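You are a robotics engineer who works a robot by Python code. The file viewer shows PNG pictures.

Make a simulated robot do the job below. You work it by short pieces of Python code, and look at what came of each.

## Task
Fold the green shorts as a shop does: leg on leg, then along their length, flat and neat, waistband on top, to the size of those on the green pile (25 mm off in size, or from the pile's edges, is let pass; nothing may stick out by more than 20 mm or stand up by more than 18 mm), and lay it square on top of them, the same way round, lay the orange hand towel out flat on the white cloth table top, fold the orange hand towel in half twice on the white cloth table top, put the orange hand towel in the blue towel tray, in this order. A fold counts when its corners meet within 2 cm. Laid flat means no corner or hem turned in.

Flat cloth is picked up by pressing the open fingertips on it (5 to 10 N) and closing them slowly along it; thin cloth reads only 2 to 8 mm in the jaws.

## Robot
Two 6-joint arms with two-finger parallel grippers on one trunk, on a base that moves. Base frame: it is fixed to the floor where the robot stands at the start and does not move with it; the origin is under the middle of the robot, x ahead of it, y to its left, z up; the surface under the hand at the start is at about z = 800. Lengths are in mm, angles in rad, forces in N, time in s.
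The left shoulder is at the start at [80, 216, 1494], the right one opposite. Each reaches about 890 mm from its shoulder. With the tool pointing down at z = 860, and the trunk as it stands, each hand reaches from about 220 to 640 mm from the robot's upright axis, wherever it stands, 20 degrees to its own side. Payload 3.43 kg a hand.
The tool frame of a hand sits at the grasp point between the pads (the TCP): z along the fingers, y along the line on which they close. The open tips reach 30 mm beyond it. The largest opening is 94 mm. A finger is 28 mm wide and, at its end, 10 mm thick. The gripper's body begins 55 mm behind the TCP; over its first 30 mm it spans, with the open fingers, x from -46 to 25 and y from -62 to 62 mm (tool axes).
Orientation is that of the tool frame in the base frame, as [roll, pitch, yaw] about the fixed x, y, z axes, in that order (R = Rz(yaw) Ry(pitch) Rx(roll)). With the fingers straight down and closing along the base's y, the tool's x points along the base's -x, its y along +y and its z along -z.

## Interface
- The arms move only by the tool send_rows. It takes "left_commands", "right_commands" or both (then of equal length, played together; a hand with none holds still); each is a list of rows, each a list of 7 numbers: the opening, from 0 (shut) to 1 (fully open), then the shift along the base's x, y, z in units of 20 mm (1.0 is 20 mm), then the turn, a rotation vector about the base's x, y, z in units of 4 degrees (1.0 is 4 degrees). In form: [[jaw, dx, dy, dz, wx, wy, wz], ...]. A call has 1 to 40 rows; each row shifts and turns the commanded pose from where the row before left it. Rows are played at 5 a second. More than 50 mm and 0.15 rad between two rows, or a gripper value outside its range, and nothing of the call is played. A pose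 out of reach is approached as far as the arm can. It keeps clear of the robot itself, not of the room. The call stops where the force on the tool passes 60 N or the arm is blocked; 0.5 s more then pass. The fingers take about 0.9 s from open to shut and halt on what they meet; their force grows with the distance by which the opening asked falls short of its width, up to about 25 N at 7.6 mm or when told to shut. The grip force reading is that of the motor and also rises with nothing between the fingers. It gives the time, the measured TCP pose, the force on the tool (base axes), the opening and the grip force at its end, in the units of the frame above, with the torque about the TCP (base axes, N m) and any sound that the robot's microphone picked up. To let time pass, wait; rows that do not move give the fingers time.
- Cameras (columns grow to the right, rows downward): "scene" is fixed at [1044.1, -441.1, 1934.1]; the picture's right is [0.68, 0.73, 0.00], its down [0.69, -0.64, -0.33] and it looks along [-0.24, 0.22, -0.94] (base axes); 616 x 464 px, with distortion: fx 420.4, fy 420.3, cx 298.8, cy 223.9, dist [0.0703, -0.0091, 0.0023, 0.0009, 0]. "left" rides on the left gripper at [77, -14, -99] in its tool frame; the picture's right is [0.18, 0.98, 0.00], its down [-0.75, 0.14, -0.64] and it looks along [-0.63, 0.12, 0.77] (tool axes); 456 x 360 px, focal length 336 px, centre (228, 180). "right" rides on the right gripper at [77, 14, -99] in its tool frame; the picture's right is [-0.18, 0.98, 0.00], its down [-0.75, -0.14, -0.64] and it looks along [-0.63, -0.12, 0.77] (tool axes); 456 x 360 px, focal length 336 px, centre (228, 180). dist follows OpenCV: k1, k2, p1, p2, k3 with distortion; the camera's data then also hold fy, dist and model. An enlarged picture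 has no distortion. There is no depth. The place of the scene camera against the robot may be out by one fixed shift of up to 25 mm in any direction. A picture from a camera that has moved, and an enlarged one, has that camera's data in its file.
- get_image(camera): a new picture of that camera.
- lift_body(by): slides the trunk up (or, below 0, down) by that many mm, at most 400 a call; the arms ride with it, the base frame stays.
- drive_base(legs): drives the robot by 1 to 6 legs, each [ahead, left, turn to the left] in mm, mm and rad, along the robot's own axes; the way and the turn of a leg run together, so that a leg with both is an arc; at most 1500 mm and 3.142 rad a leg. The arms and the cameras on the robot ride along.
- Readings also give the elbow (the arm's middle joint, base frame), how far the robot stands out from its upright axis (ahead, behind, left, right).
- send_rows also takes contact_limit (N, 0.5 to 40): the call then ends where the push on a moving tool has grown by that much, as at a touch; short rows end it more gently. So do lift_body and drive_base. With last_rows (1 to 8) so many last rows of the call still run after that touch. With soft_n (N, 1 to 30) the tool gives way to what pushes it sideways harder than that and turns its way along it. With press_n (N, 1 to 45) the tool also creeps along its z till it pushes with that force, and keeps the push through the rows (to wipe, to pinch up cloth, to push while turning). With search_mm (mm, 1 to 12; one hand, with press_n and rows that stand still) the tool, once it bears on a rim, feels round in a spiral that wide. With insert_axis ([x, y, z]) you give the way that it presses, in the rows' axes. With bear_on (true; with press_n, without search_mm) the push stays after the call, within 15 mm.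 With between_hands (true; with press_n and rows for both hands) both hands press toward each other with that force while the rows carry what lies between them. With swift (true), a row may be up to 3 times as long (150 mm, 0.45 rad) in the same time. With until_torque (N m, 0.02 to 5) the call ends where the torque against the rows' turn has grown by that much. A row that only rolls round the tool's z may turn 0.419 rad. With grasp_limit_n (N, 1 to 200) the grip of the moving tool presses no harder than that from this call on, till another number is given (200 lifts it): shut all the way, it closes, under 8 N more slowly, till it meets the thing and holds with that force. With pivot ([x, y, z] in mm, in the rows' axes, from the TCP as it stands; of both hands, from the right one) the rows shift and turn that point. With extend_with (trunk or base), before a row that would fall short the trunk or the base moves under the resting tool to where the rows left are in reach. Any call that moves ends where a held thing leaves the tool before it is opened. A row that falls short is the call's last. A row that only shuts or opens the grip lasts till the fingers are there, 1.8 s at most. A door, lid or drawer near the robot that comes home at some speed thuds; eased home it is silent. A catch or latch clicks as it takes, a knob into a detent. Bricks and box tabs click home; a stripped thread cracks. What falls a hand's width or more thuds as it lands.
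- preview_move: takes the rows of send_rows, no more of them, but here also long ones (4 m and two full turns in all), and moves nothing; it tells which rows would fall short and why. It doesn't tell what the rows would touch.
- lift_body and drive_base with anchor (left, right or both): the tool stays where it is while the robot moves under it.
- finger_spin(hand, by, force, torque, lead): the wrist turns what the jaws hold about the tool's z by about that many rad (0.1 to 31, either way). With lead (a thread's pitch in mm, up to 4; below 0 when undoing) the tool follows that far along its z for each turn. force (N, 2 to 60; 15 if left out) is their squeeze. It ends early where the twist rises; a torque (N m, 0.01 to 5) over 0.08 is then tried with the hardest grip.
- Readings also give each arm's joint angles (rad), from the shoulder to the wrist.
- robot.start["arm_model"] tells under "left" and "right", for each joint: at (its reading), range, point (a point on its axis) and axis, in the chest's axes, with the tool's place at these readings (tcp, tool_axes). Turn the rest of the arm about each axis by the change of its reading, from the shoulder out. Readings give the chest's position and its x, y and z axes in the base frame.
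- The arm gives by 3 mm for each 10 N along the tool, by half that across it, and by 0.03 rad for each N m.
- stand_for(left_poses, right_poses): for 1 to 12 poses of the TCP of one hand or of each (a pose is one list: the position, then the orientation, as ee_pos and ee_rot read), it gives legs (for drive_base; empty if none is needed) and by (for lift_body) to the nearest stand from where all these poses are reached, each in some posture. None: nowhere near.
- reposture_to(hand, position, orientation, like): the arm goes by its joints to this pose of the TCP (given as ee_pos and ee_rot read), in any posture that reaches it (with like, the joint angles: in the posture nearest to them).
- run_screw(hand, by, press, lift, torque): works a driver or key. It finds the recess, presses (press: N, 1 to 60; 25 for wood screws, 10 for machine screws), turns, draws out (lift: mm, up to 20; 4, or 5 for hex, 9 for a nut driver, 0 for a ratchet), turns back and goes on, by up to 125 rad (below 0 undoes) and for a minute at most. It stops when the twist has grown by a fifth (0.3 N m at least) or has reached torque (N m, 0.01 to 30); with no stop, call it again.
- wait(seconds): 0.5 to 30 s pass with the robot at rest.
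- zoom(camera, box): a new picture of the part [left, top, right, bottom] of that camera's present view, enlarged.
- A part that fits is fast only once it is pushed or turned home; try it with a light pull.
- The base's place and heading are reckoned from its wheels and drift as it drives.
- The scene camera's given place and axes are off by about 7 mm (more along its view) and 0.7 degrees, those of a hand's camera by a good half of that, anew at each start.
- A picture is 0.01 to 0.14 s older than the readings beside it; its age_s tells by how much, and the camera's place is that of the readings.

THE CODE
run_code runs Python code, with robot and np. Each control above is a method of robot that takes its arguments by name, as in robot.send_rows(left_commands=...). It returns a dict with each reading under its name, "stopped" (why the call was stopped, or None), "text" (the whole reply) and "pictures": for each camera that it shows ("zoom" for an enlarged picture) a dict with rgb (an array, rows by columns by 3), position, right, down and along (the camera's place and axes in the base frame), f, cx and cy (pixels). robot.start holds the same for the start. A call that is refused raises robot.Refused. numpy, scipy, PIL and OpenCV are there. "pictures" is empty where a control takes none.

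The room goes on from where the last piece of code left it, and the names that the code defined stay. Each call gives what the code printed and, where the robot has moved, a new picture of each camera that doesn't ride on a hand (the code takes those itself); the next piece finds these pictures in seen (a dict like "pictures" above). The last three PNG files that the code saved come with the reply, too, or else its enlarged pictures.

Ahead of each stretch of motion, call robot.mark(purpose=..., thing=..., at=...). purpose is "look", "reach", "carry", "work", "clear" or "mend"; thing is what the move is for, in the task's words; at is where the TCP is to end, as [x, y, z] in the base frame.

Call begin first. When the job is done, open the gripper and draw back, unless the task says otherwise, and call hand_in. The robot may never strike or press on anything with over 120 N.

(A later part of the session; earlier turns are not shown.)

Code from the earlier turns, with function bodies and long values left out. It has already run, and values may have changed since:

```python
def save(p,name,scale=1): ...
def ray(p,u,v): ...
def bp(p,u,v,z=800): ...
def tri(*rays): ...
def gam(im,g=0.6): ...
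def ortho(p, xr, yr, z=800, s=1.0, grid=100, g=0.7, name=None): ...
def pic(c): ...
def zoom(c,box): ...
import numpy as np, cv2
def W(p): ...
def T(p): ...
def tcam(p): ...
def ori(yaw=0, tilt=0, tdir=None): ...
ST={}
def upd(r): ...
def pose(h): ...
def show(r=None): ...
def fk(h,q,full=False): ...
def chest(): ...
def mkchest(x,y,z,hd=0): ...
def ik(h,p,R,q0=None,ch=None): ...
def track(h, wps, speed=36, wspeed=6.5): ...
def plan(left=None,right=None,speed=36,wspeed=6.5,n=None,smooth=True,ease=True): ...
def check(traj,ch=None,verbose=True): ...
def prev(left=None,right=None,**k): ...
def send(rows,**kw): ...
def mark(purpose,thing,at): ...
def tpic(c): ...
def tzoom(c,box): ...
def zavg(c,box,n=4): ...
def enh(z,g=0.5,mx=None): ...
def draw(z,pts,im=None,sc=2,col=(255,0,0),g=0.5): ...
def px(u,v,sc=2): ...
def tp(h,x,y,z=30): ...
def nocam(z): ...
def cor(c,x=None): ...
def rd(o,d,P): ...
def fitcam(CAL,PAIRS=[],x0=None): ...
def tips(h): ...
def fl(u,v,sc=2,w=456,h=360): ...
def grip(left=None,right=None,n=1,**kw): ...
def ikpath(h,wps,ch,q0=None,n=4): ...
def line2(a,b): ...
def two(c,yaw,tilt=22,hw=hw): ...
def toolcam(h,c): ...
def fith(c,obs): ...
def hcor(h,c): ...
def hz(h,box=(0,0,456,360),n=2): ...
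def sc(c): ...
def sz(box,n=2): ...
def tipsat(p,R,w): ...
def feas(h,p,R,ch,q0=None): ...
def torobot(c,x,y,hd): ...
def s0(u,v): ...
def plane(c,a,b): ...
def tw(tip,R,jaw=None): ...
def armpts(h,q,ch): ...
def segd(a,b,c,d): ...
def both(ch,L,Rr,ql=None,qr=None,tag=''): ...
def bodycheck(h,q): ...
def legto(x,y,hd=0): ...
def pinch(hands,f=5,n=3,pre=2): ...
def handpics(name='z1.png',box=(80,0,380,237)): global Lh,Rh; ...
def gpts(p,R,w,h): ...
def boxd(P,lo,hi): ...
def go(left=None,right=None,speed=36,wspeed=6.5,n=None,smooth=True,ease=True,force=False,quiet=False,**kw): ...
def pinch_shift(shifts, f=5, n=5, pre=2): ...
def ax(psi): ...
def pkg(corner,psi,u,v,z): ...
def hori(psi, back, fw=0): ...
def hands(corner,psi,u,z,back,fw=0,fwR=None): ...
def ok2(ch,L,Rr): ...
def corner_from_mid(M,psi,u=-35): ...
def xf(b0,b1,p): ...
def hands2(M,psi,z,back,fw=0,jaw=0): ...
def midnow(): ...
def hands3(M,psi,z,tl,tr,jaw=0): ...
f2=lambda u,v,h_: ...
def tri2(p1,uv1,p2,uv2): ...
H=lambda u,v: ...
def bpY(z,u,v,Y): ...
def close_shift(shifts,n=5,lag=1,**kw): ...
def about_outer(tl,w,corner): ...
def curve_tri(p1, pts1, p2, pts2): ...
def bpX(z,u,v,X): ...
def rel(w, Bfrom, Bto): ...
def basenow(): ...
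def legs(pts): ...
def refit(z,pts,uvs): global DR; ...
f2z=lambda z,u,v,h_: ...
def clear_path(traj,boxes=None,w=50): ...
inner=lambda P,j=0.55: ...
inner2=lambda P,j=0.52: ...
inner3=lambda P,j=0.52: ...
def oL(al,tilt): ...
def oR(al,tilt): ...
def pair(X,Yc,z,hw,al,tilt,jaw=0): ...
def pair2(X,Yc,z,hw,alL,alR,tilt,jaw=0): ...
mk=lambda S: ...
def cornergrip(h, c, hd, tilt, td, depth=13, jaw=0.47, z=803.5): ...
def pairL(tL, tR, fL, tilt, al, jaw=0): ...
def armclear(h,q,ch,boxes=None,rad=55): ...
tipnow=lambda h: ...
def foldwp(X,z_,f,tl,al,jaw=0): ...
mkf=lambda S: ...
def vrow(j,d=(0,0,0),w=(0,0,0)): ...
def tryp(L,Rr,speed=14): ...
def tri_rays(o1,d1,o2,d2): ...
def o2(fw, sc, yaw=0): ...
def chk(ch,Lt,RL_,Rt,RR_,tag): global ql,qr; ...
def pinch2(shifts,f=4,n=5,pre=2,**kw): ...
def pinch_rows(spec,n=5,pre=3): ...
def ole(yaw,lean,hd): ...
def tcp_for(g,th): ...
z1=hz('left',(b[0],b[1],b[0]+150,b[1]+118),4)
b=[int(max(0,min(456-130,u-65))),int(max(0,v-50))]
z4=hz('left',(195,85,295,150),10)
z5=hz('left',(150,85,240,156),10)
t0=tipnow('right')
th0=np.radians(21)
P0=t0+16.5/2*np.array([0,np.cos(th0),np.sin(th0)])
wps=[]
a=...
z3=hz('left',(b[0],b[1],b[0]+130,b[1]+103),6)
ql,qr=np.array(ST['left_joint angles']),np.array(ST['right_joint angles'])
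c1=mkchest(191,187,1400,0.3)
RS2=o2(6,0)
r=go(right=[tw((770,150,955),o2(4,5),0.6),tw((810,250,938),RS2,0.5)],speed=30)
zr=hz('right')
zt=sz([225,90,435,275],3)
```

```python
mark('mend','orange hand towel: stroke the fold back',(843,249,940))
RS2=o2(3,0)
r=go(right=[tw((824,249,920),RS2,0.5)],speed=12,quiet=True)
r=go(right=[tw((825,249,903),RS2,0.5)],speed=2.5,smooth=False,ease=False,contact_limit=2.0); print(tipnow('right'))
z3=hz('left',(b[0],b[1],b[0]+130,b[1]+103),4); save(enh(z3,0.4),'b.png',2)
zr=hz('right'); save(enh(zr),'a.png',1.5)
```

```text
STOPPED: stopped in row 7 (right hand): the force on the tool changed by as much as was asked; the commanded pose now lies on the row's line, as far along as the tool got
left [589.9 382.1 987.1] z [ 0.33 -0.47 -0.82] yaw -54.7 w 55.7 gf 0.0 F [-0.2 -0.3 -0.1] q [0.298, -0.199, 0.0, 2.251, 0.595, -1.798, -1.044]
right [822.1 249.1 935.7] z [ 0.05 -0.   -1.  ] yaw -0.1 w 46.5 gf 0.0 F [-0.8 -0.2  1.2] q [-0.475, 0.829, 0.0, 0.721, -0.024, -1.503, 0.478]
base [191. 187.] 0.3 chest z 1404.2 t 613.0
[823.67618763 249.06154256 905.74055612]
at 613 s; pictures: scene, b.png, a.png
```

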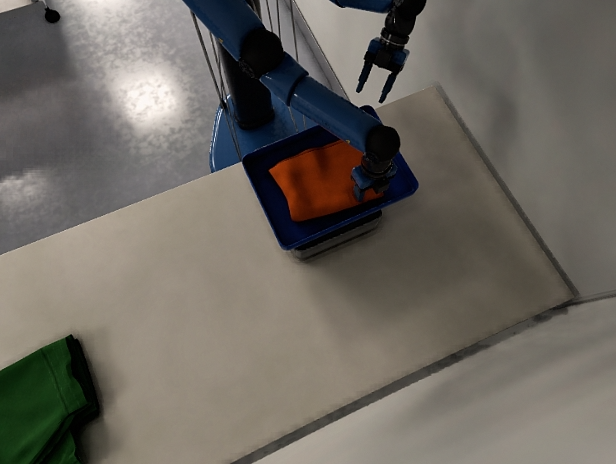

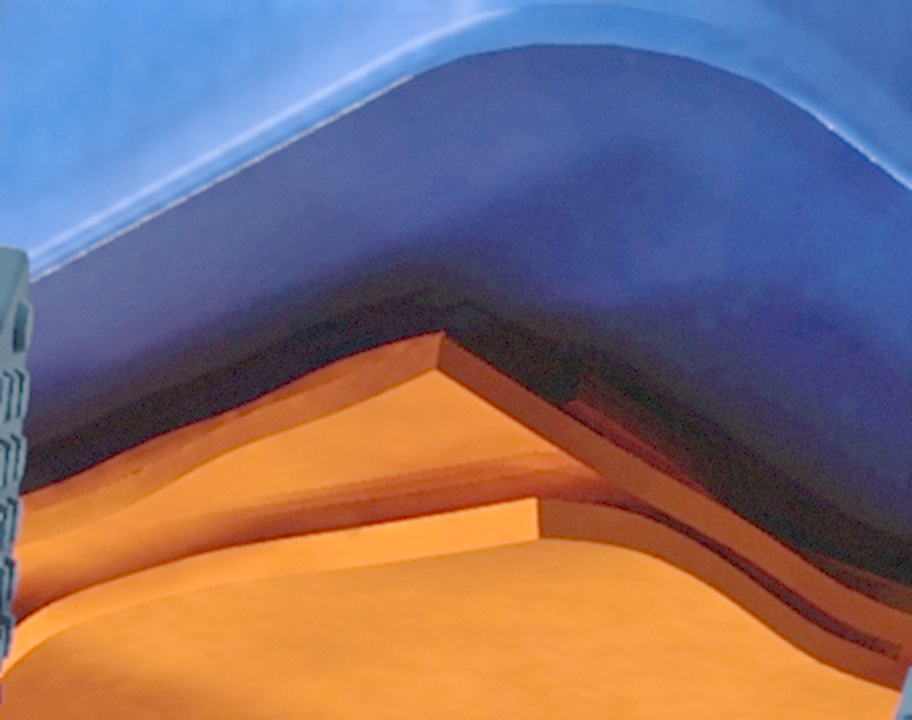

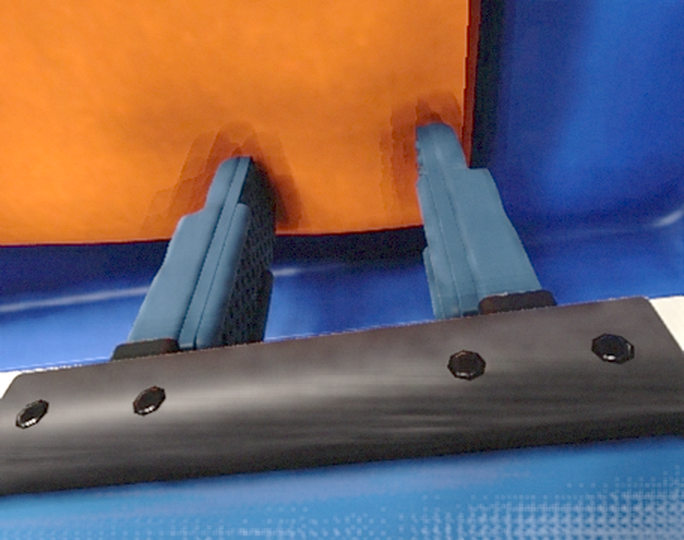

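```python
rows=[vrow(0.5,(0.5,0,3.0))]+[vrow(0.5,(3.4,0,0))]*4
r=send({'right_commands':rows}); show(r); print(tipnow('right'))
z3=hz('left',(b[0],b[1],b[0]+130,b[1]+103),6); a=z3['f32']; save((255*np.clip(a/90,0,1)**0.5).astype(np.uint8),'b.png',2)
zr=hz('right'); save(enh(zr),'a.png',1.5)
zt=sz([225,90,435,275],3)
ortho(dict(zt,rgb=enh(zt)),(560,900),(-50,400),903,2,grid=50,g=1,name='c.png')
```

```text
left [590.  382.1 987.1] z [ 0.33 -0.47 -0.82] yaw -54.7 w 55.7 gf 0.1 F [-0.3  0.3  0.6] q [0.298, -0.199, 0.0, 2.253, 0.595, -1.798, -1.044]
right [837.6 248.3 940.2] z [ 0.05 -0.   -1.  ] yaw -0.1 w 46.6 gf 0.1 F [0.4 0.3 0.5] q [-0.463, 0.906, 0.0, 0.583, -0.023, -1.44, 0.468]
base [191. 187.] 0.3 chest z 1404.2 t 614.3
[839.14282112 248.26577355 910.24055612]
at 614 s; pictures: scene, b.png, a.png, c.png
```

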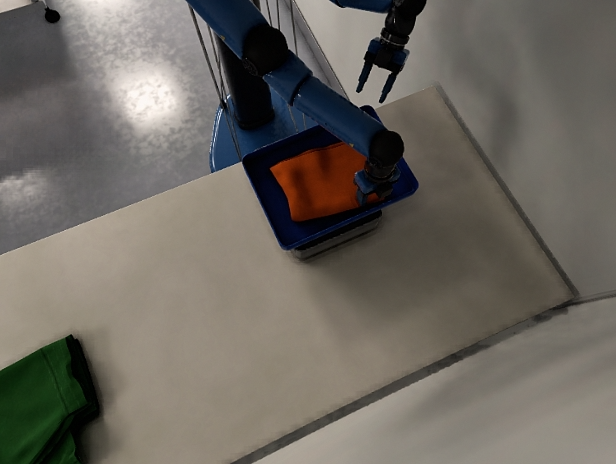

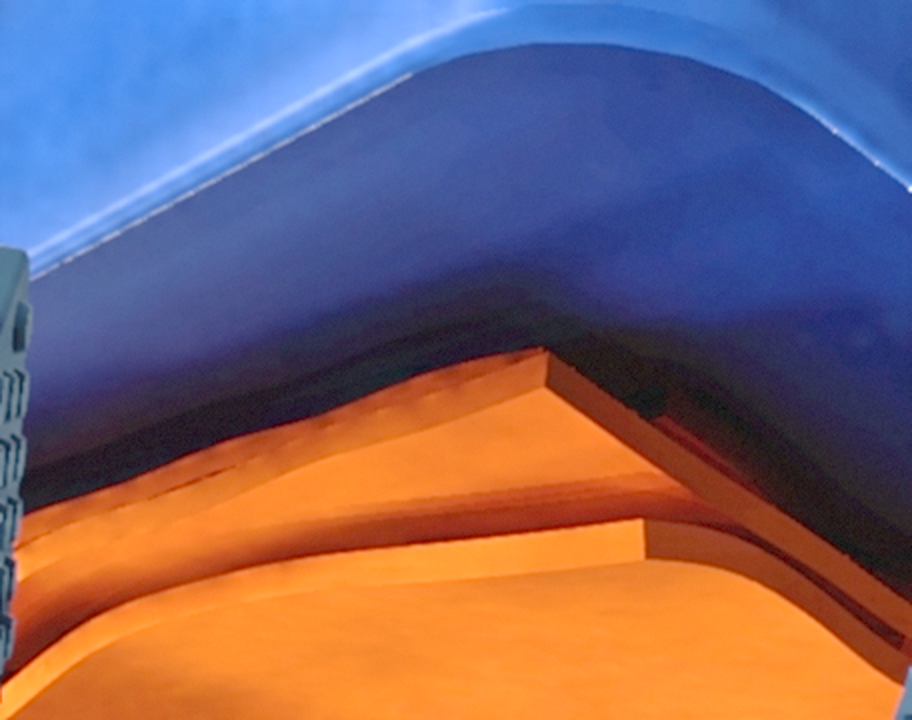

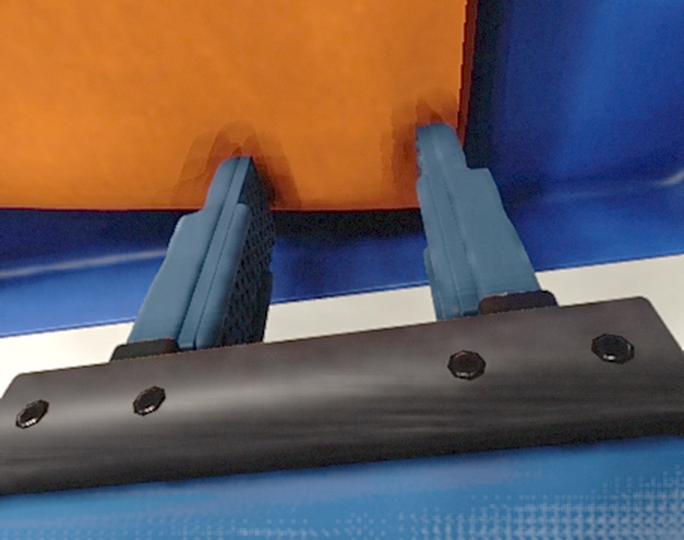

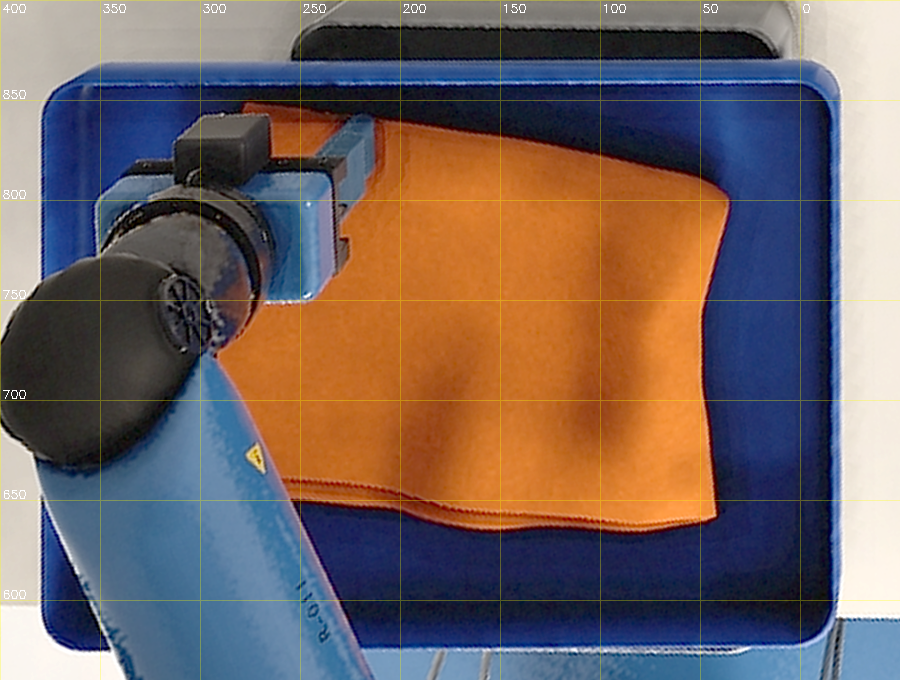

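```python
TRp=bp(z3,548/2,386/2,904.4); print('TR',TRp.round(1),'BR',bp(z3,646/2,559/2,917.4).round(1),'BL top',bp(z3,665/2,416/2,894).round(1))
print('open edge TR',[bp(z3,u/2,v/2,904.4).round(1) for u,v in ((400,432),(270,482))])
print('near rim',[bp(z3,u/2,v/2,932).round(1) for u,v in ((35,278),(410,75))],'tail rim',bp(z3,880/2,163/2,932).round(1))
ql,qr=np.array(ST['left_joint angles']),np.array(ST['right_joint angles']); ch=chest()
RG=ori(-90,30,0)
for lt,rt in (((668,272,915),(800,175,920)),((668,272,903),(800,175,905)),((705,272,908),(800,175,905))):
    L=tw(lt,RG); Rr=tw(rt,o2(4,0))
    a,c=both(ch,L[:2],Rr[:2],ql,qr,str(lt)); print('   clear',armclear('left',a,ch),armclear('right',c,ch))
    GL=gpts(L[0],L[1],28,'left'); GR=gpts(Rr[0],Rr[1],47,'right'); print('   hand-hand',np.linalg.norm(GL[:,None]-GR[None],axis=2).min().round())
```

```text
TR [664.8 301.7 904.4] BR [681.5 301.6 917.4] BL top [690.7 292.9 894. ]
open edge TR [array([662.8, 280.6, 904.4]), array([662.4, 257.9, 904.4])]
near rim [array([595.6, 320.9, 932. ]), array([596.4, 363. , 932. ])] tail rim [621.4 380.5 932. ]
(668, 272, 915) L 0 [-0.43 -0.11  2.04 -0.21 -1.45 -1.17] R 0 [-0.38  0.6   1.18 -0.03 -1.71  0.38] gap 175 elbow z 1040 1125
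   clear 134 146
   hand-hand 24.0
(668, 272, 903) L 0 [-0.43 -0.11  2.01 -0.21 -1.42 -1.16] R 0 [-0.38  0.59  1.14 -0.03 -1.67  0.38] gap 174 elbow z 1040 1125
   clear 123 142
   hand-hand 24.0
(705, 272, 908) L 0 [-0.39 -0.02  1.93 -0.19 -1.42 -1.21] R 0 [-0.38  0.59  1.14 -0.03 -1.67  0.38] gap 145 elbow z 1041 1125
   clear 119 142
   hand-hand 21.0
at 614 s; pictures: none, as the robot has not moved
```

```python
RP=o2(3,0,25)
for lt in ((655,275,935),(668,272,903),(705,272,908)):
    L=tw(lt,RG); Rr=tw((785,135,905),RP)
    both(ch,L[:2],Rr[:2],ql,qr,str(lt))
    GL=gpts(L[0],L[1],28,'left'); GR=gpts(Rr[0],Rr[1],56,'right'); print('   hand-hand',np.linalg.norm(GL[:,None]-GR[None],axis=2).min().round())
mark('mend','orange hand towel: bottom layer at the corner',(640,275,961))
r=go(right=[tw((838,246,925),RS2,0.5),tw((805,175,935),o2(3,0,15),0.58),tw((785,135,916),RP,0.6)],speed=24,quiet=True)
r=go(left=[tw((630,320,962),ori(-74,32,-28),0.42),tw((656,276,934),RG,0.3)],right=[tw((785,135,911),RP,0.6),tw((785,135,908),RP,0.6)],speed=18,wspeed=6,quiet=True)
r=go(right=[tw((785,135,900),RP,0.6)],speed=2.5,smooth=False,ease=False,contact_limit=4.0)
print(tipnow('left'),tipnow('right'))
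zl=hz('left'); save(enh(zl),'a.png',1.5)
z1=hz('left',(140,20,340,178),4); save(enh(z1,0.45),'b.png',2)
```

```text
(655, 275, 935) L 0 [-0.44 -0.13  2.13 -0.21 -1.52 -1.18] R 0 [-0.32  0.51  1.27 -0.02 -1.74 -0.12] gap 199 elbow z 1040 1107
   hand-hand 79.0
(668, 272, 903) L 0 [-0.43 -0.11  2.01 -0.21 -1.42 -1.16] R 0 [-0.32  0.51  1.27 -0.02 -1.74 -0.12] gap 189 elbow z 1040 1107
   hand-hand 69.0
(705, 272, 908) L 0 [-0.39 -0.02  1.93 -0.19 -1.42 -1.21] R 0 [-0.32  0.51  1.27 -0.02 -1.74 -0.12] gap 166 elbow z 1041 1107
   hand-hand 48.0
STOPPED: stopped in row 5 (right hand): the force on the tool changed by as much as was asked; the commanded pose now lies on the row's line, as far along as the tool got
left [639.8 275.8 960. ] z [ 0.5   0.   -0.87] yaw -90.2 w 27.7 gf 0.0 F [-1.1  0.2  0. ] q [-0.44, -0.126, 0.0, 2.129, -0.216, -1.527, -1.178]
right [783.5 136.1 936.2] z [ 0.05  0.   -1.  ] yaw 24.8 w 55.6 gf 0.1 F [-0.4 -0.9  3.8] q [-0.318, 0.513, 0.0, 1.285, -0.016, -1.747, -0.115]
base [191. 187.] 0.3 chest z 1404.2 t 621.0
[654.72683772 275.908018   933.97458884] [785.09624994 136.1213294  906.24153868]
at 621 s; pictures: scene, a.png, b.png
```

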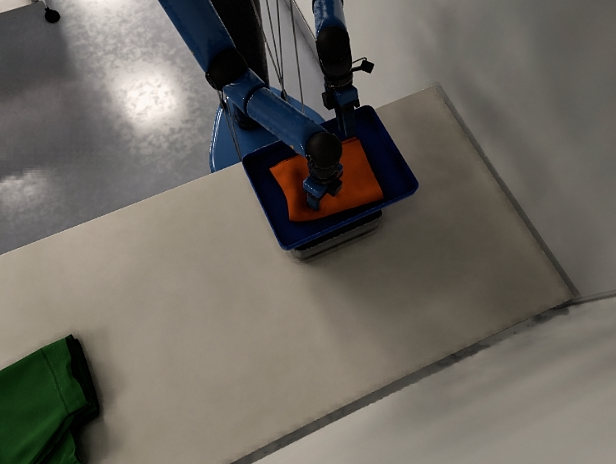

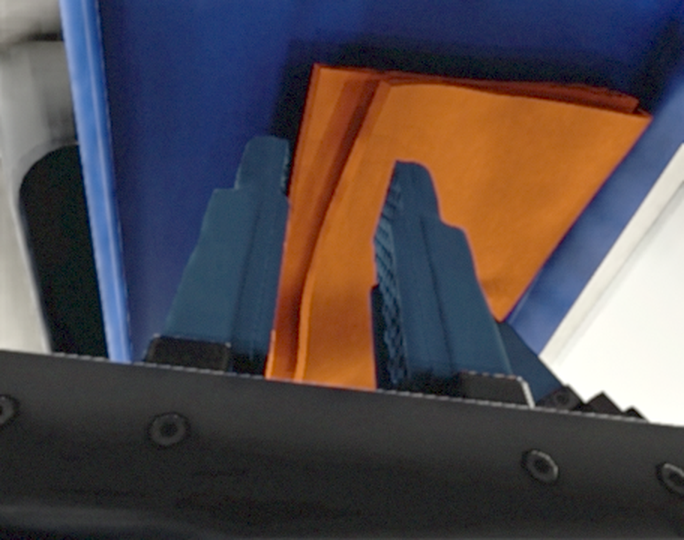

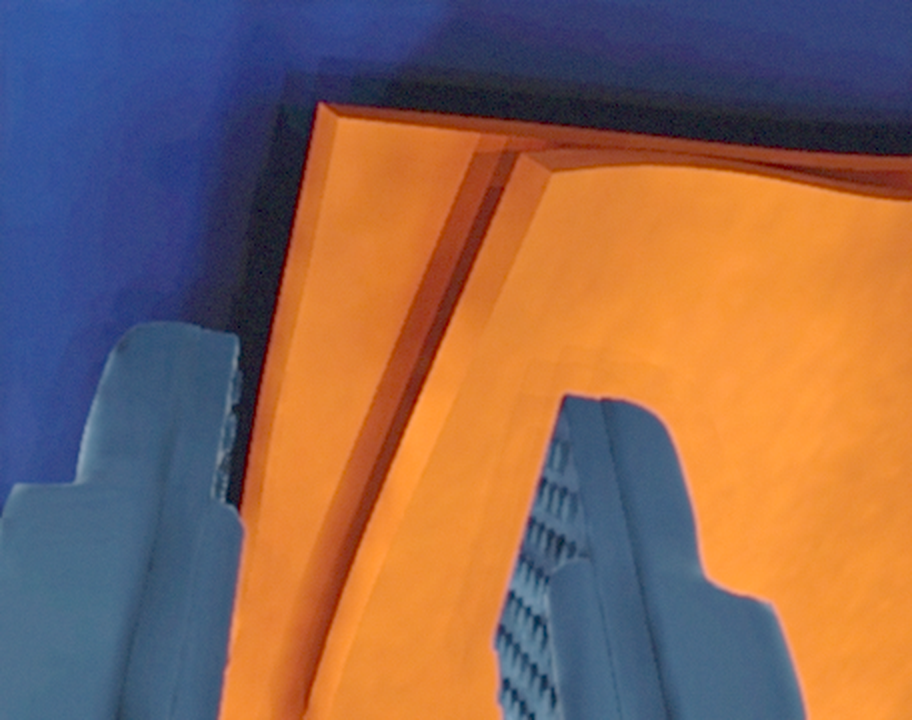

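```python
print('TR top',tri_rays(*ray(z1,336/2,116/2),*ray(z3,548/2,386/2)),'BR top',tri_rays(*ray(z1,553/2,171/2),*ray(z3,646/2,559/2)))
print('TR at 904.4',bp(z1,336/2,116/2,904.4).round(1),z1['position'])
print('lower finger',bpY(z1,238/2,336/2,tipnow('left')[1]+14).round(1),'upper',bpY(z1,566/2,397/2,tipnow('left')[1]+14).round(1))
z4=hz('left',(330,25,450,120),10); a=z4['f32']; save((255*np.clip(a/np.percentile(a,97),0,1)**0.45).astype(np.uint8),'a.png',2.2)
z5=hz('left',(200,20,340,130),10); a=z5['f32']; save((255*np.clip(a/40,0,1)**0.5).astype(np.uint8),'b.png',2.2)
```

```text
TR top (array([668.7, 297.3, 901.4]), np.float64(0.1)) BR top (array([686.7, 296.6, 914.3]), np.float64(0.6))
TR at 904.4 [666.9 298.5 904.4] [ 587.98821905  348.47273367 1036.12179823]
lower finger [645.3 289.9 930.2] upper [669.4 289.9 945.2]
at 621 s; pictures: a.png, b.png
```

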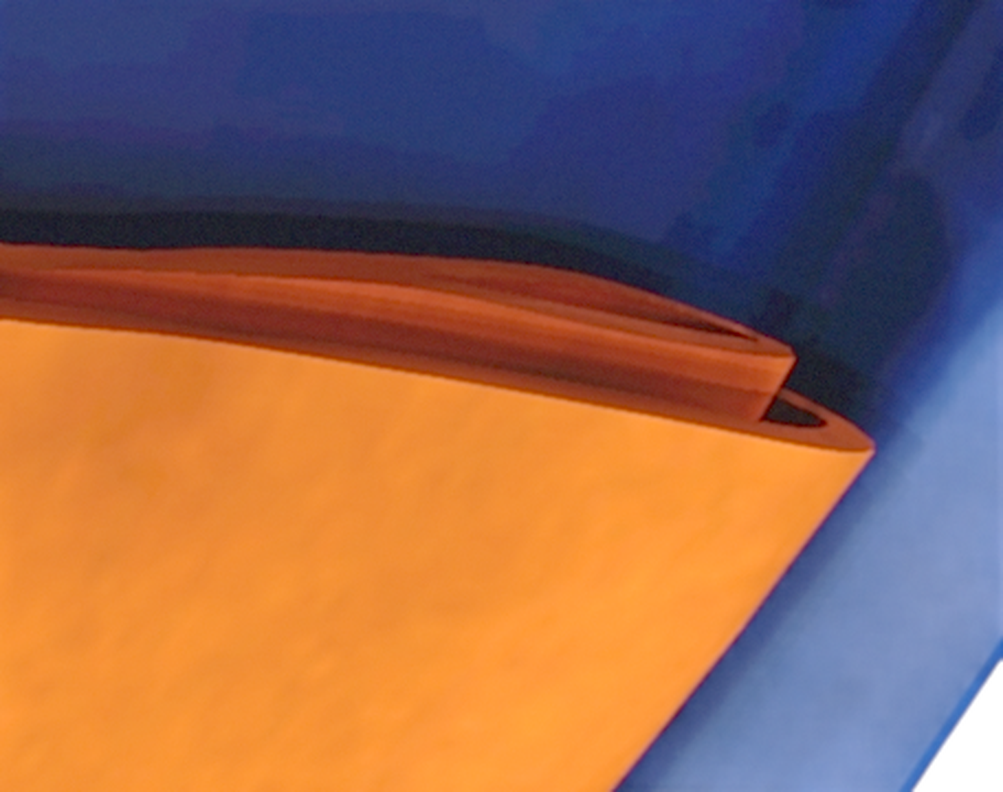

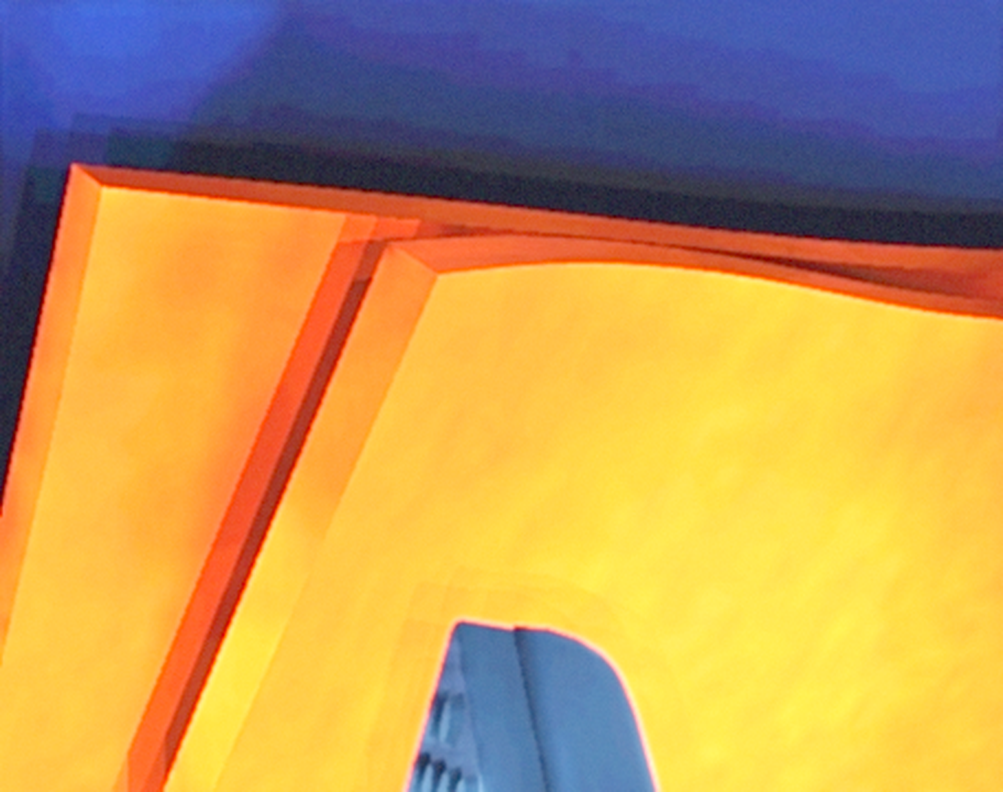

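```python
def lead(x,y,z,th,g=94):
    a=np.radians(th); return tw((x+g/2*np.cos(a),y,z+g/2*np.sin(a)),ori(-90,th,0),g/94)
def leadnow():
    p,R=pose('left'); return tipnow('left')-R[:,1]*ST['left_grip_width']/2*np.sign(R[0,1])
ql,qr=np.array(ST['left_joint angles']),np.array(ST['right_joint angles']); ch=chest(); PR=pose('right')
for w in (lead(655,280,893,17),lead(680,280,893,17),lead(705,280,902,32)):
    both(ch,w[:2],PR,ql,qr)
    GL=gpts(w[0],w[1],94,'left'); GR=gpts(PR[0],PR[1],56,'right'); D=np.linalg.norm(GL[:,None]-GR[None],axis=2); i,j=np.unravel_index(D.argmin(),D.shape)
    print('   hand-hand',D.min().round(),GL[i].round(),GR[j].round(),'lowest over rim',GL[GL[:,0]<612][:,2].min().round() if (GL[:,0]<612).any() else None)
r=go(left=[lead(650,279,918,22,70),lead(655,280,901,17)],speed=14,quiet=True)
r=go(left=[lead(655,280,888,17)],speed=2.5,smooth=False,ease=False,contact_limit=2.0); print(leadnow())
z1=hz('left',(40,20,340,257),4); save(enh(z1,0.45),'b.png',2)
```

```text
L 0 [-0.32  0.1   1.85 -0.09 -1.67 -1.27] R 0 [-0.32  0.52  1.27 -0.02 -1.74 -0.11] gap 171 elbow z 1047 1108
   hand-hand 46.0 [ 734.  234. 1006.] [ 753.  192. 1005.] lowest over rim 968.0
 L 0 [-0.3   0.16  1.77 -0.09 -1.65 -1.29] R 0 [-0.32  0.52  1.27 -0.02 -1.74 -0.11] gap 159 elbow z 1053 1108
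   hand-hand 35.0 [ 759.  234. 1006.] [ 774.  202. 1006.] lowest over rim None
 L 0 [-0.33  0.07  1.87 -0.17 -1.41 -1.26] R 0 [-0.32  0.52  1.27 -0.02 -1.74 -0.11] gap 154 elbow z 1045 1108
   hand-hand 40.0 [ 752.  234. 1032.] [ 773.  202. 1021.] lowest over rim None
STOPPED: stopped in row 6 (left hand): the force on the tool changed by as much as was asked; the commanded pose now lies on the row's line, as far along as the tool got
left [690.6 279.5 933.7] z [ 0.29  0.   -0.96] yaw -90.3 w 93.8 gf 0.4 F [-0.4  0.6  0.8] q [-0.325, 0.101, 0.0, 1.855, -0.094, -1.676, -1.276]
right [782.8 134.9 936.4] z [ 0.05  0.   -1.  ] yaw 24.8 w 55.7 gf 0.1 F [ 1.4 -0.3  2.8] q [-0.318, 0.511, 0.0, 1.29, -0.016, -1.751, -0.115]
base [191. 187.] 0.3 chest z 1404.2 t 624.3
[654.36699969 279.79689645 891.41134711]
at 624 s; pictures: scene, b.png
```

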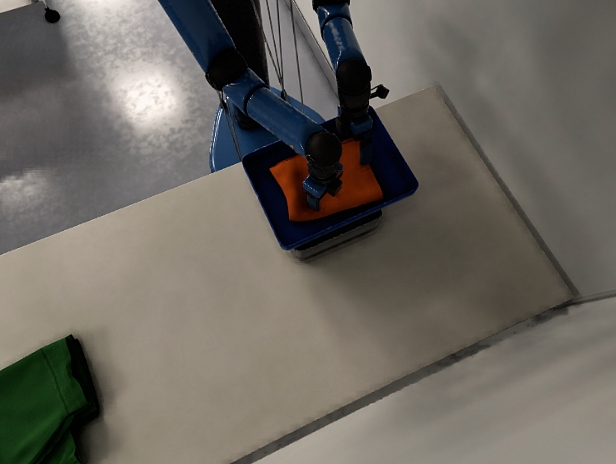

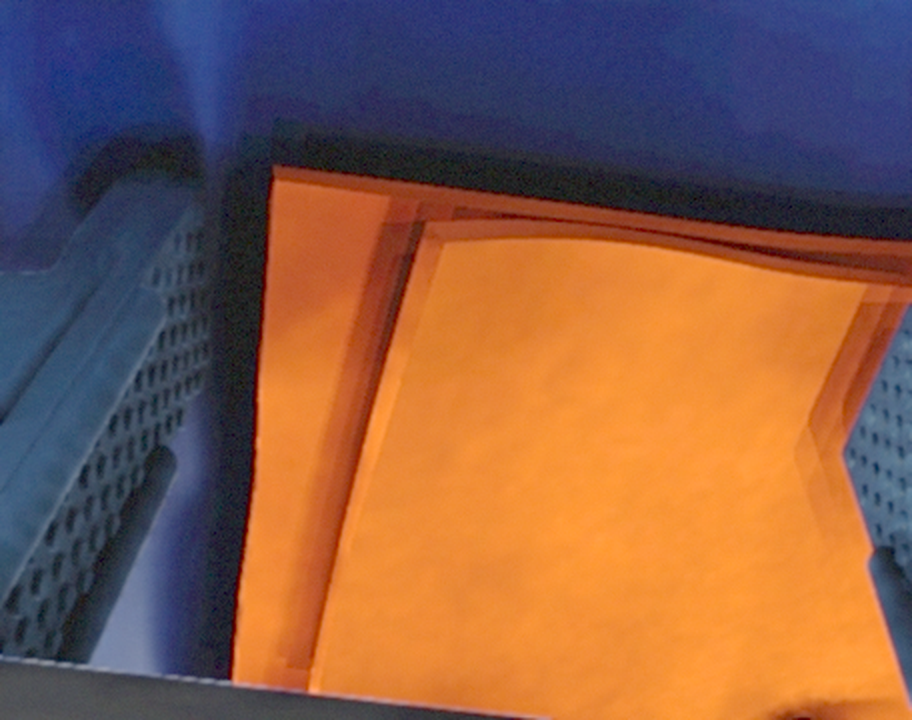

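```python
r=go(left=[lead(668,280,892,17),lead(682,280,892.2,17)],speed=6); print(leadnow())
z1=hz('left',(40,20,340,257),4); save(enh(z1,0.4),'b.png',2)
z5=hz('left',(70,30,210,140),8); a=z5['f32']; save((255*np.clip(a/50,0,1)**0.5).astype(np.uint8),'a.png',2.2)
```

```text
left [719.  279.9 937.7] z [ 0.3   0.   -0.95] yaw -89.7 w 93.8 gf 0.1 F [ 0.3 -0.2  0.6] q [-0.304, 0.166, 0.0, 1.777, -0.089, -1.653, -1.285]
right [782.8 134.8 936.5] z [ 0.05  0.   -1.  ] yaw 24.8 w 55.7 gf 0.1 F [-0.1  0.8  1.7] q [-0.318, 0.511, 0.0, 1.29, -0.016, -1.751, -0.115]
base [191. 187.] 0.3 chest z 1404.2 t 626.1
[683.29341758 279.69095022 895.0154195 ]
at 626 s; pictures: scene, b.png, a.png
```

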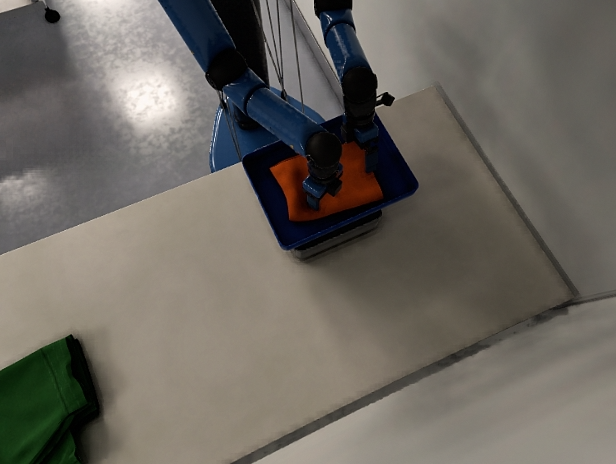

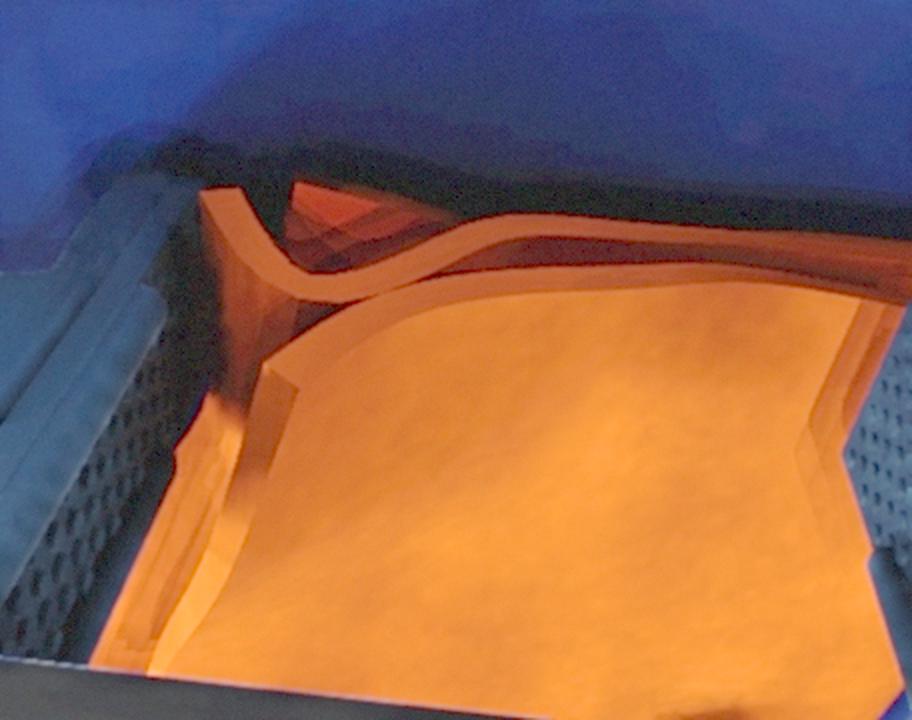

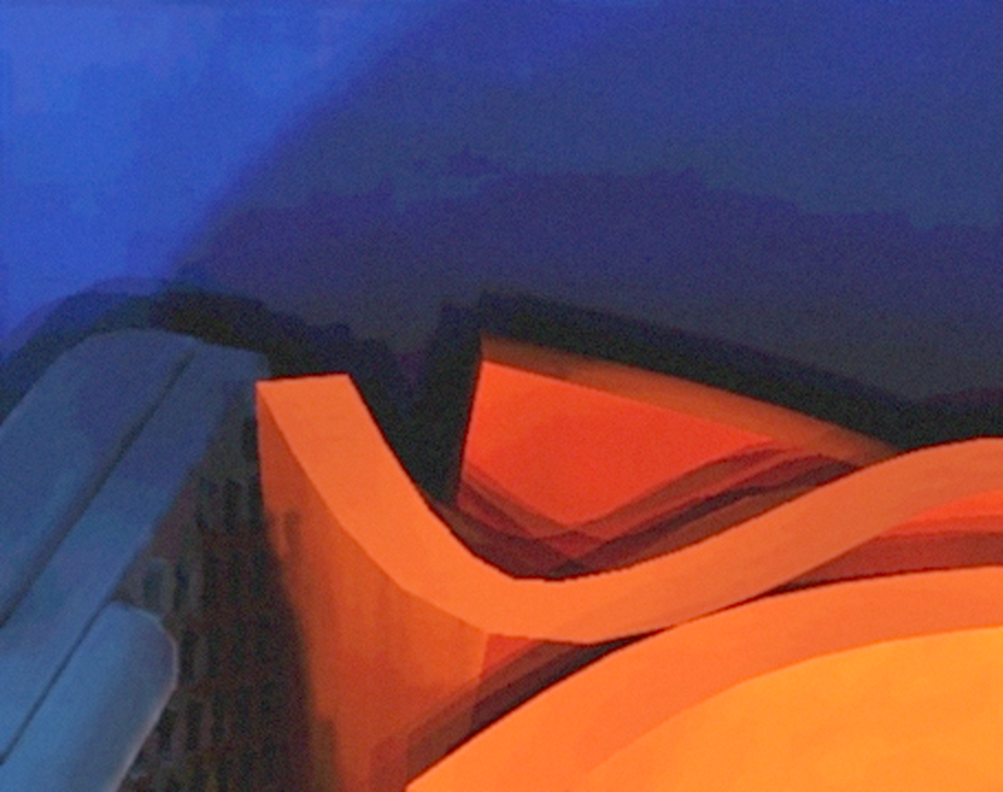

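```python
for dz in (0,3):
    print('BL top',bp(z5,484/2.2,358/2.2,894+dz).round(1),'BL edge',bp(z5,457/2.2,500/2.2,894+dz).round(1),'lead',bp(z5,265/2.2,355/2.2,895+dz).round(1),'TR',bp(z5,305/2.2,378/2.2,896+dz).round(1))
print(z5['position'])
```

```text
BL top [696.7 292.8 894. ] BL edge [695.4 284.2 894. ] lead [685.5 292.8 895. ] TR [687.4 292.1 896. ]
BL top [696.4 294.2 897. ] BL edge [695.1 285.8 897. ] lead [685.5 294.3 898. ] TR [687.3 293.6 899. ]
[ 682.95285448  352.65635681 1020.59371877]
at 626 s; pictures: none, as the robot has not moved
```

```python
r=go(left=[lead(688,280,897.5,17),lead(700,280,898,16),lead(710,280,898,15)],speed=6); print(leadnow())
z1=hz('left',(40,20,340,257),4); save(enh(z1,0.4),'b.png',2)
z5=hz('left',(50,30,190,140),8); a=z5['f32']; save((255*np.clip(a/50,0,1)**0.5).astype(np.uint8),'a.png',2.2)
z6=sz([320,125,400,205],4); save(enh(z6),'c.png',1.5)
```

```text
left [745.7 279.4 937.7] z [ 0.26  0.   -0.97] yaw -89.7 w 93.9 gf 0.7 F [-0.9  0.   0.1] q [-0.279, 0.262, 0.0, 1.658, -0.072, -1.67, -1.306]
right [782.9 134.7 936.3] z [ 0.05  0.   -1.  ] yaw 24.8 w 55.7 gf 0.1 F [0.5 0.7 2.2] q [-0.318, 0.511, 0.0, 1.29, -0.016, -1.751, -0.115]
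base [191. 187.] 0.3 chest z 1404.2 t 627.8
[708.1031411  279.22230249 896.57844216]
at 628 s; pictures: scene, b.png, a.png, c.png
```

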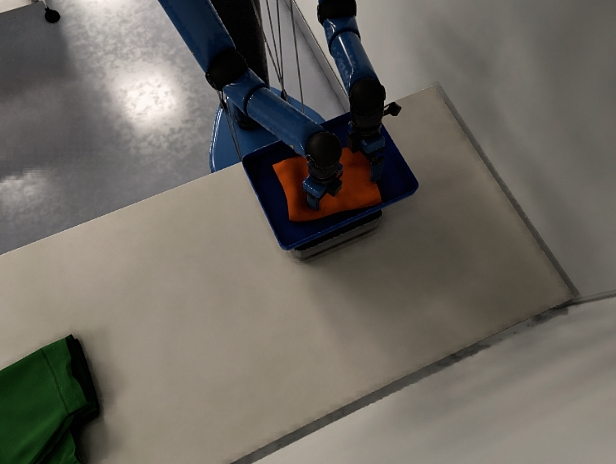

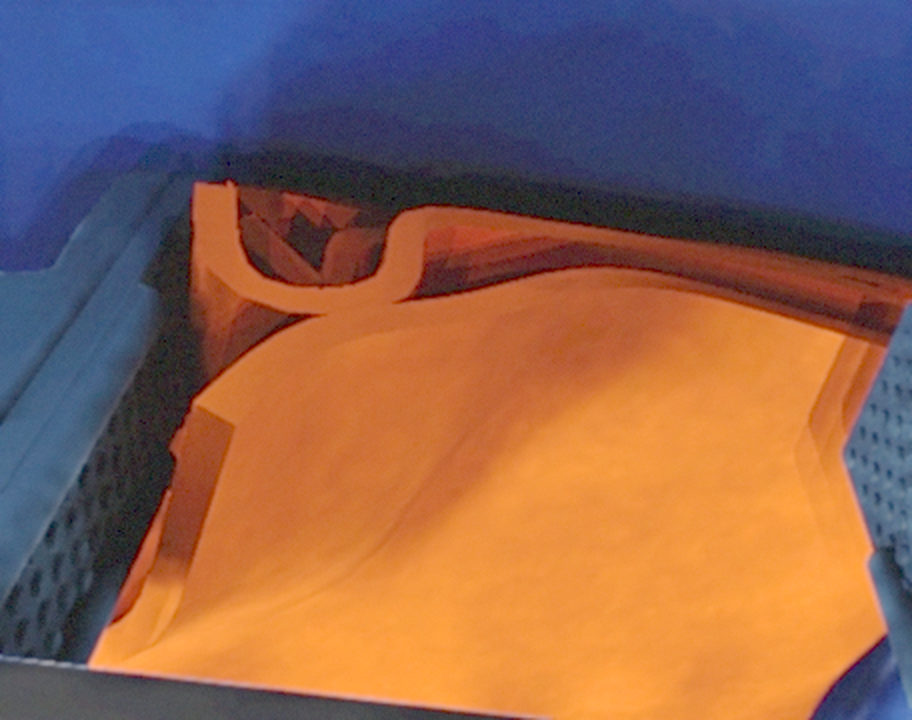

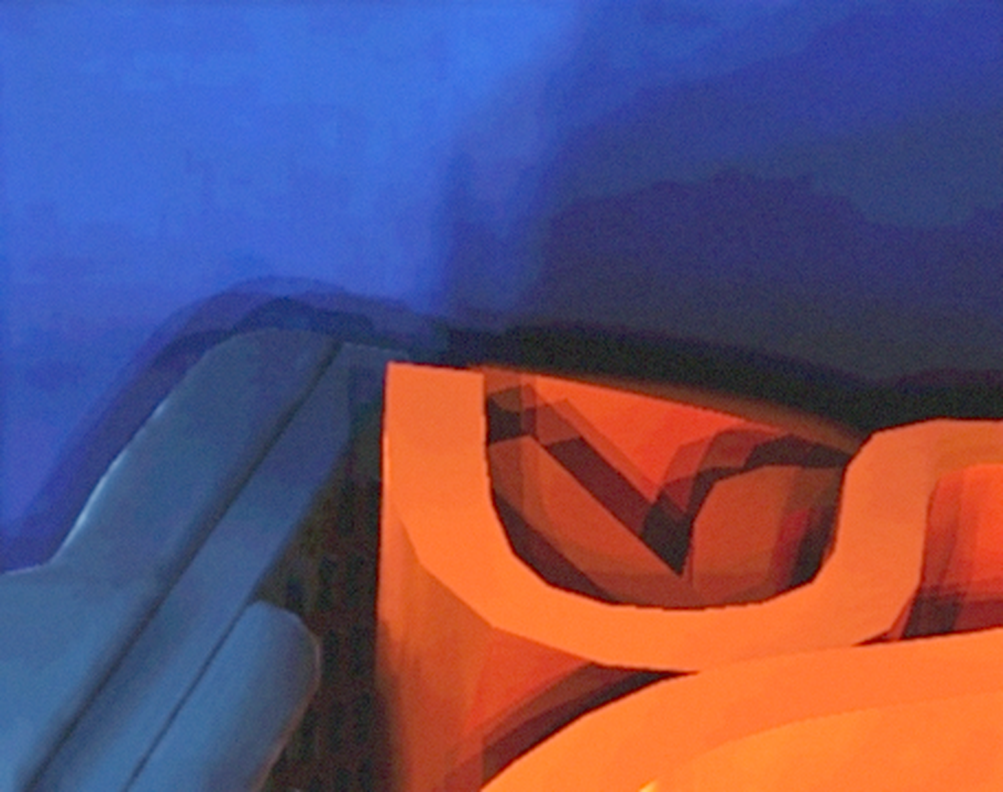

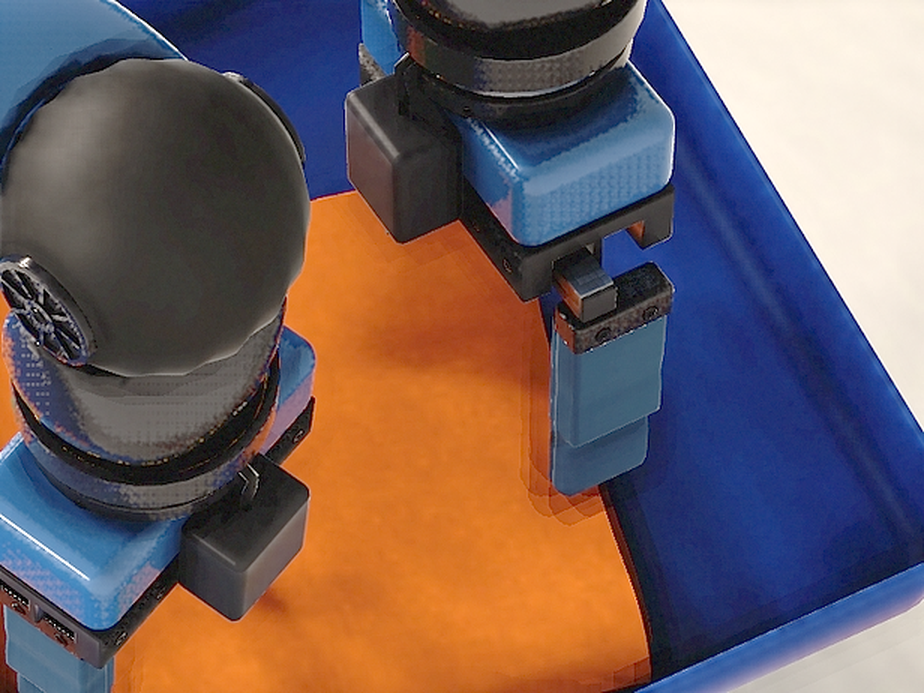

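```python
r=go(left=[lead(707,280,901,15),lead(708,280,905.5,15),lead(718,280,906,15),lead(727,280,905,14)],speed=6); print(leadnow())
z1=hz('left',(40,20,340,257),4); save(enh(z1,0.4),'b.png',2)
z5=hz('left',(50,20,190,130),8); a=z5['f32']; save((255*np.clip(a/50,0,1)**0.5).astype(np.uint8),'a.png',2.2)
```

```text
left [766.8 280.8 946.1] z [ 0.23 -0.   -0.97] yaw -90.4 w 93.8 gf 0.6 F [-0.1 -0.3  0. ] q [-0.264, 0.328, 0.0, 1.59, -0.059, -1.686, -1.33]
right [782.9 134.7 936.4] z [ 0.05  0.   -1.  ] yaw 24.8 w 55.7 gf 0.1 F [ 0.  -0.6  2.8] q [-0.318, 0.511, 0.0, 1.29, -0.016, -1.751, -0.115]
base [191. 187.] 0.3 chest z 1404.2 t 629.4
[728.19161276 281.12527428 905.94276736]
at 630 s; pictures: scene, b.png, a.png
```

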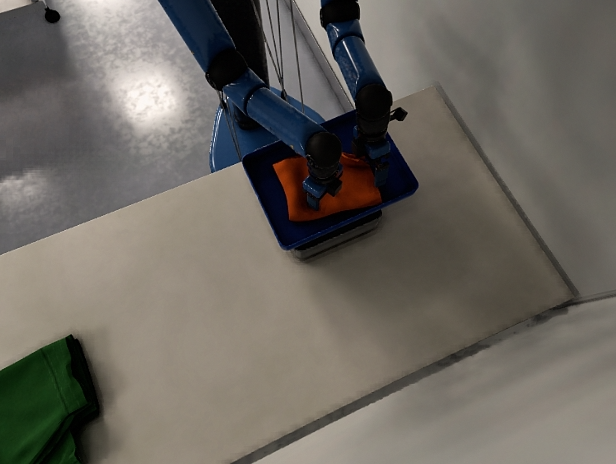

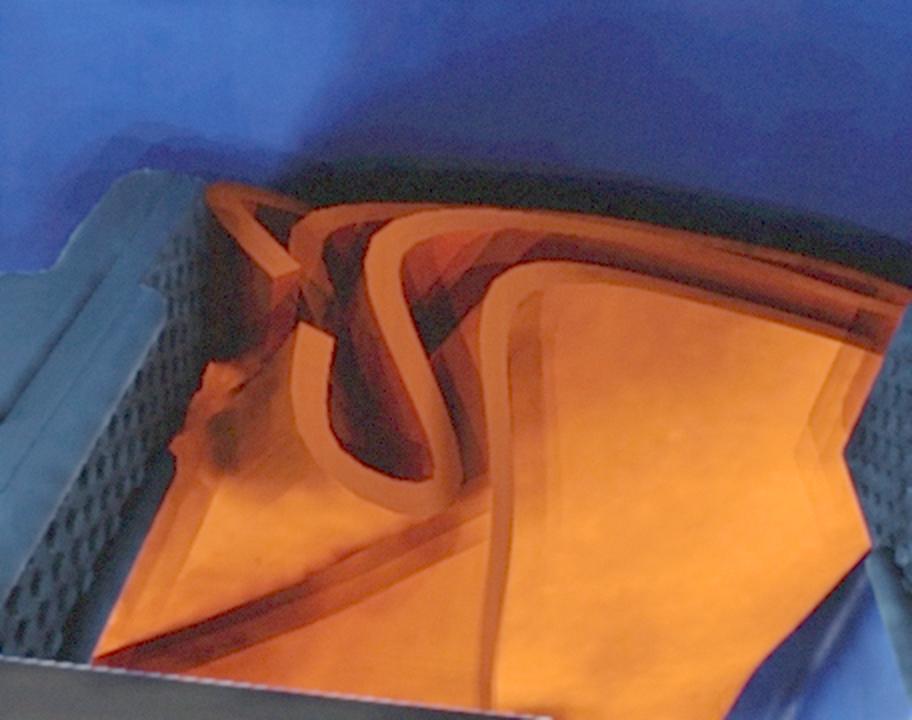

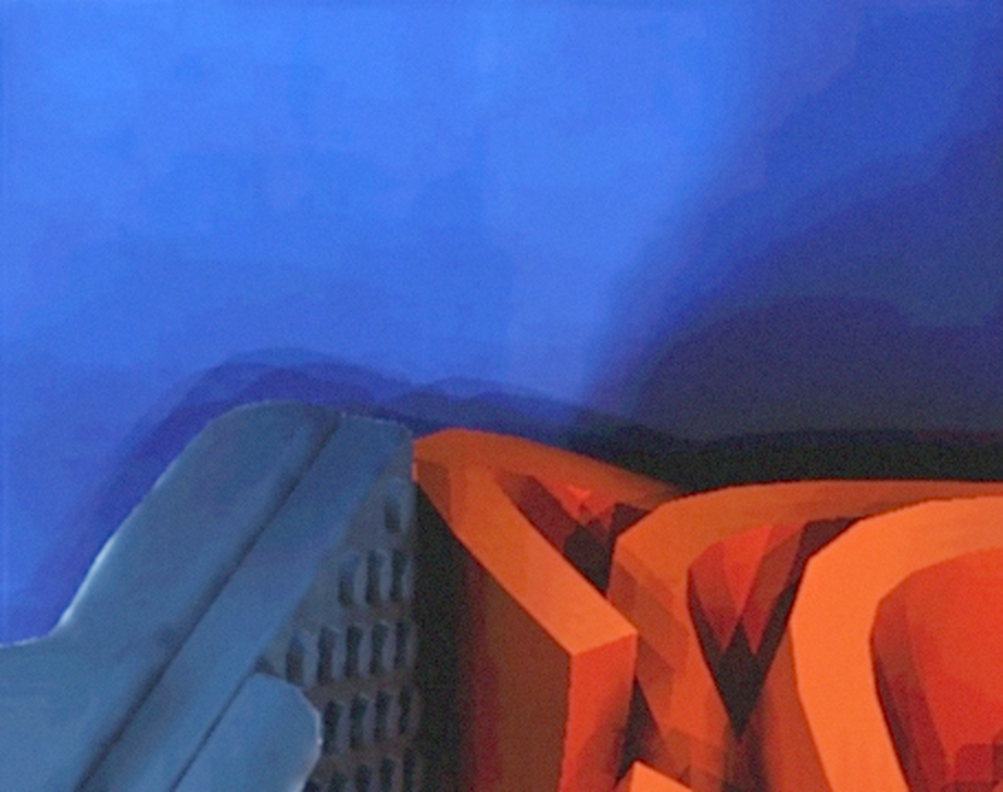

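```python
print(tipnow('left'), tipnow('right'), leadnow())
import inspect
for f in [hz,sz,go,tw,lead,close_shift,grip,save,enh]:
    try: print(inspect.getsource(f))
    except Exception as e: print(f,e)
z1=hz('left',[0,0,456,360],'a1')
z2=hz('right',[0,0,456,360],'a2')
z3=sz([225,90,435,275],'a3')
```

```text
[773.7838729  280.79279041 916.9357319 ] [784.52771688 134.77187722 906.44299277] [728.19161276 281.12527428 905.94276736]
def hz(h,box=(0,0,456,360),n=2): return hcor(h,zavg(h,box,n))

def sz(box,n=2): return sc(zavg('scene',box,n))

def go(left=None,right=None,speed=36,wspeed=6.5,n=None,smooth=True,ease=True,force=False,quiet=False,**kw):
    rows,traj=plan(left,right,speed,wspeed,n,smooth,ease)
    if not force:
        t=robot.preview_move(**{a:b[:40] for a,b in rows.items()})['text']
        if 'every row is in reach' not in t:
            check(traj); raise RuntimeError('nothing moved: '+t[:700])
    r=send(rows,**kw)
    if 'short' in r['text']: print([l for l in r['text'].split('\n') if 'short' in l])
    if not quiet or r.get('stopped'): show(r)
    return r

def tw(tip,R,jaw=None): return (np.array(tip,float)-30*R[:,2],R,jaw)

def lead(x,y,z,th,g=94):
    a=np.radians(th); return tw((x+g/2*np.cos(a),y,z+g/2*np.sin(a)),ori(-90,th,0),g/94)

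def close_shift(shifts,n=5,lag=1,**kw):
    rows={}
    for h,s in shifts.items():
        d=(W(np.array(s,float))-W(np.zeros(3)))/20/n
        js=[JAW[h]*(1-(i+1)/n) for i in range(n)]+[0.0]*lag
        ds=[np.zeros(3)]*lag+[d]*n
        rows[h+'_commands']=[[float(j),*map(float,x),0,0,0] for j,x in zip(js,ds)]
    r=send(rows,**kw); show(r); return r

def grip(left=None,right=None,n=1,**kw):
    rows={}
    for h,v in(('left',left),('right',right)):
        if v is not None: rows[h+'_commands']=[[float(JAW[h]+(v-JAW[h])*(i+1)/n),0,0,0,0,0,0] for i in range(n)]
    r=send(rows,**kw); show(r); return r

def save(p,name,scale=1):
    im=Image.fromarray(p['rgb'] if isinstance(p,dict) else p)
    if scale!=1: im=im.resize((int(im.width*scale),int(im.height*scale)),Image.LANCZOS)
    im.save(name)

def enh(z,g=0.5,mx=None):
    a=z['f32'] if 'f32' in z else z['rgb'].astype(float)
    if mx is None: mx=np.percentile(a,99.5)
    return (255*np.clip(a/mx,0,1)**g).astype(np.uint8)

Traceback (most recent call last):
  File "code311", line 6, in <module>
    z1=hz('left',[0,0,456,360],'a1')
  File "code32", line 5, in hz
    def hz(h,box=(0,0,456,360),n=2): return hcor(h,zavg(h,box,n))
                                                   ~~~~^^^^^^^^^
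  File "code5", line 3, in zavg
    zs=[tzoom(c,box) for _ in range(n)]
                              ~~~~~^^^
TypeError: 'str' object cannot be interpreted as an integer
at 630 s; pictures: none, as the robot has not moved
```

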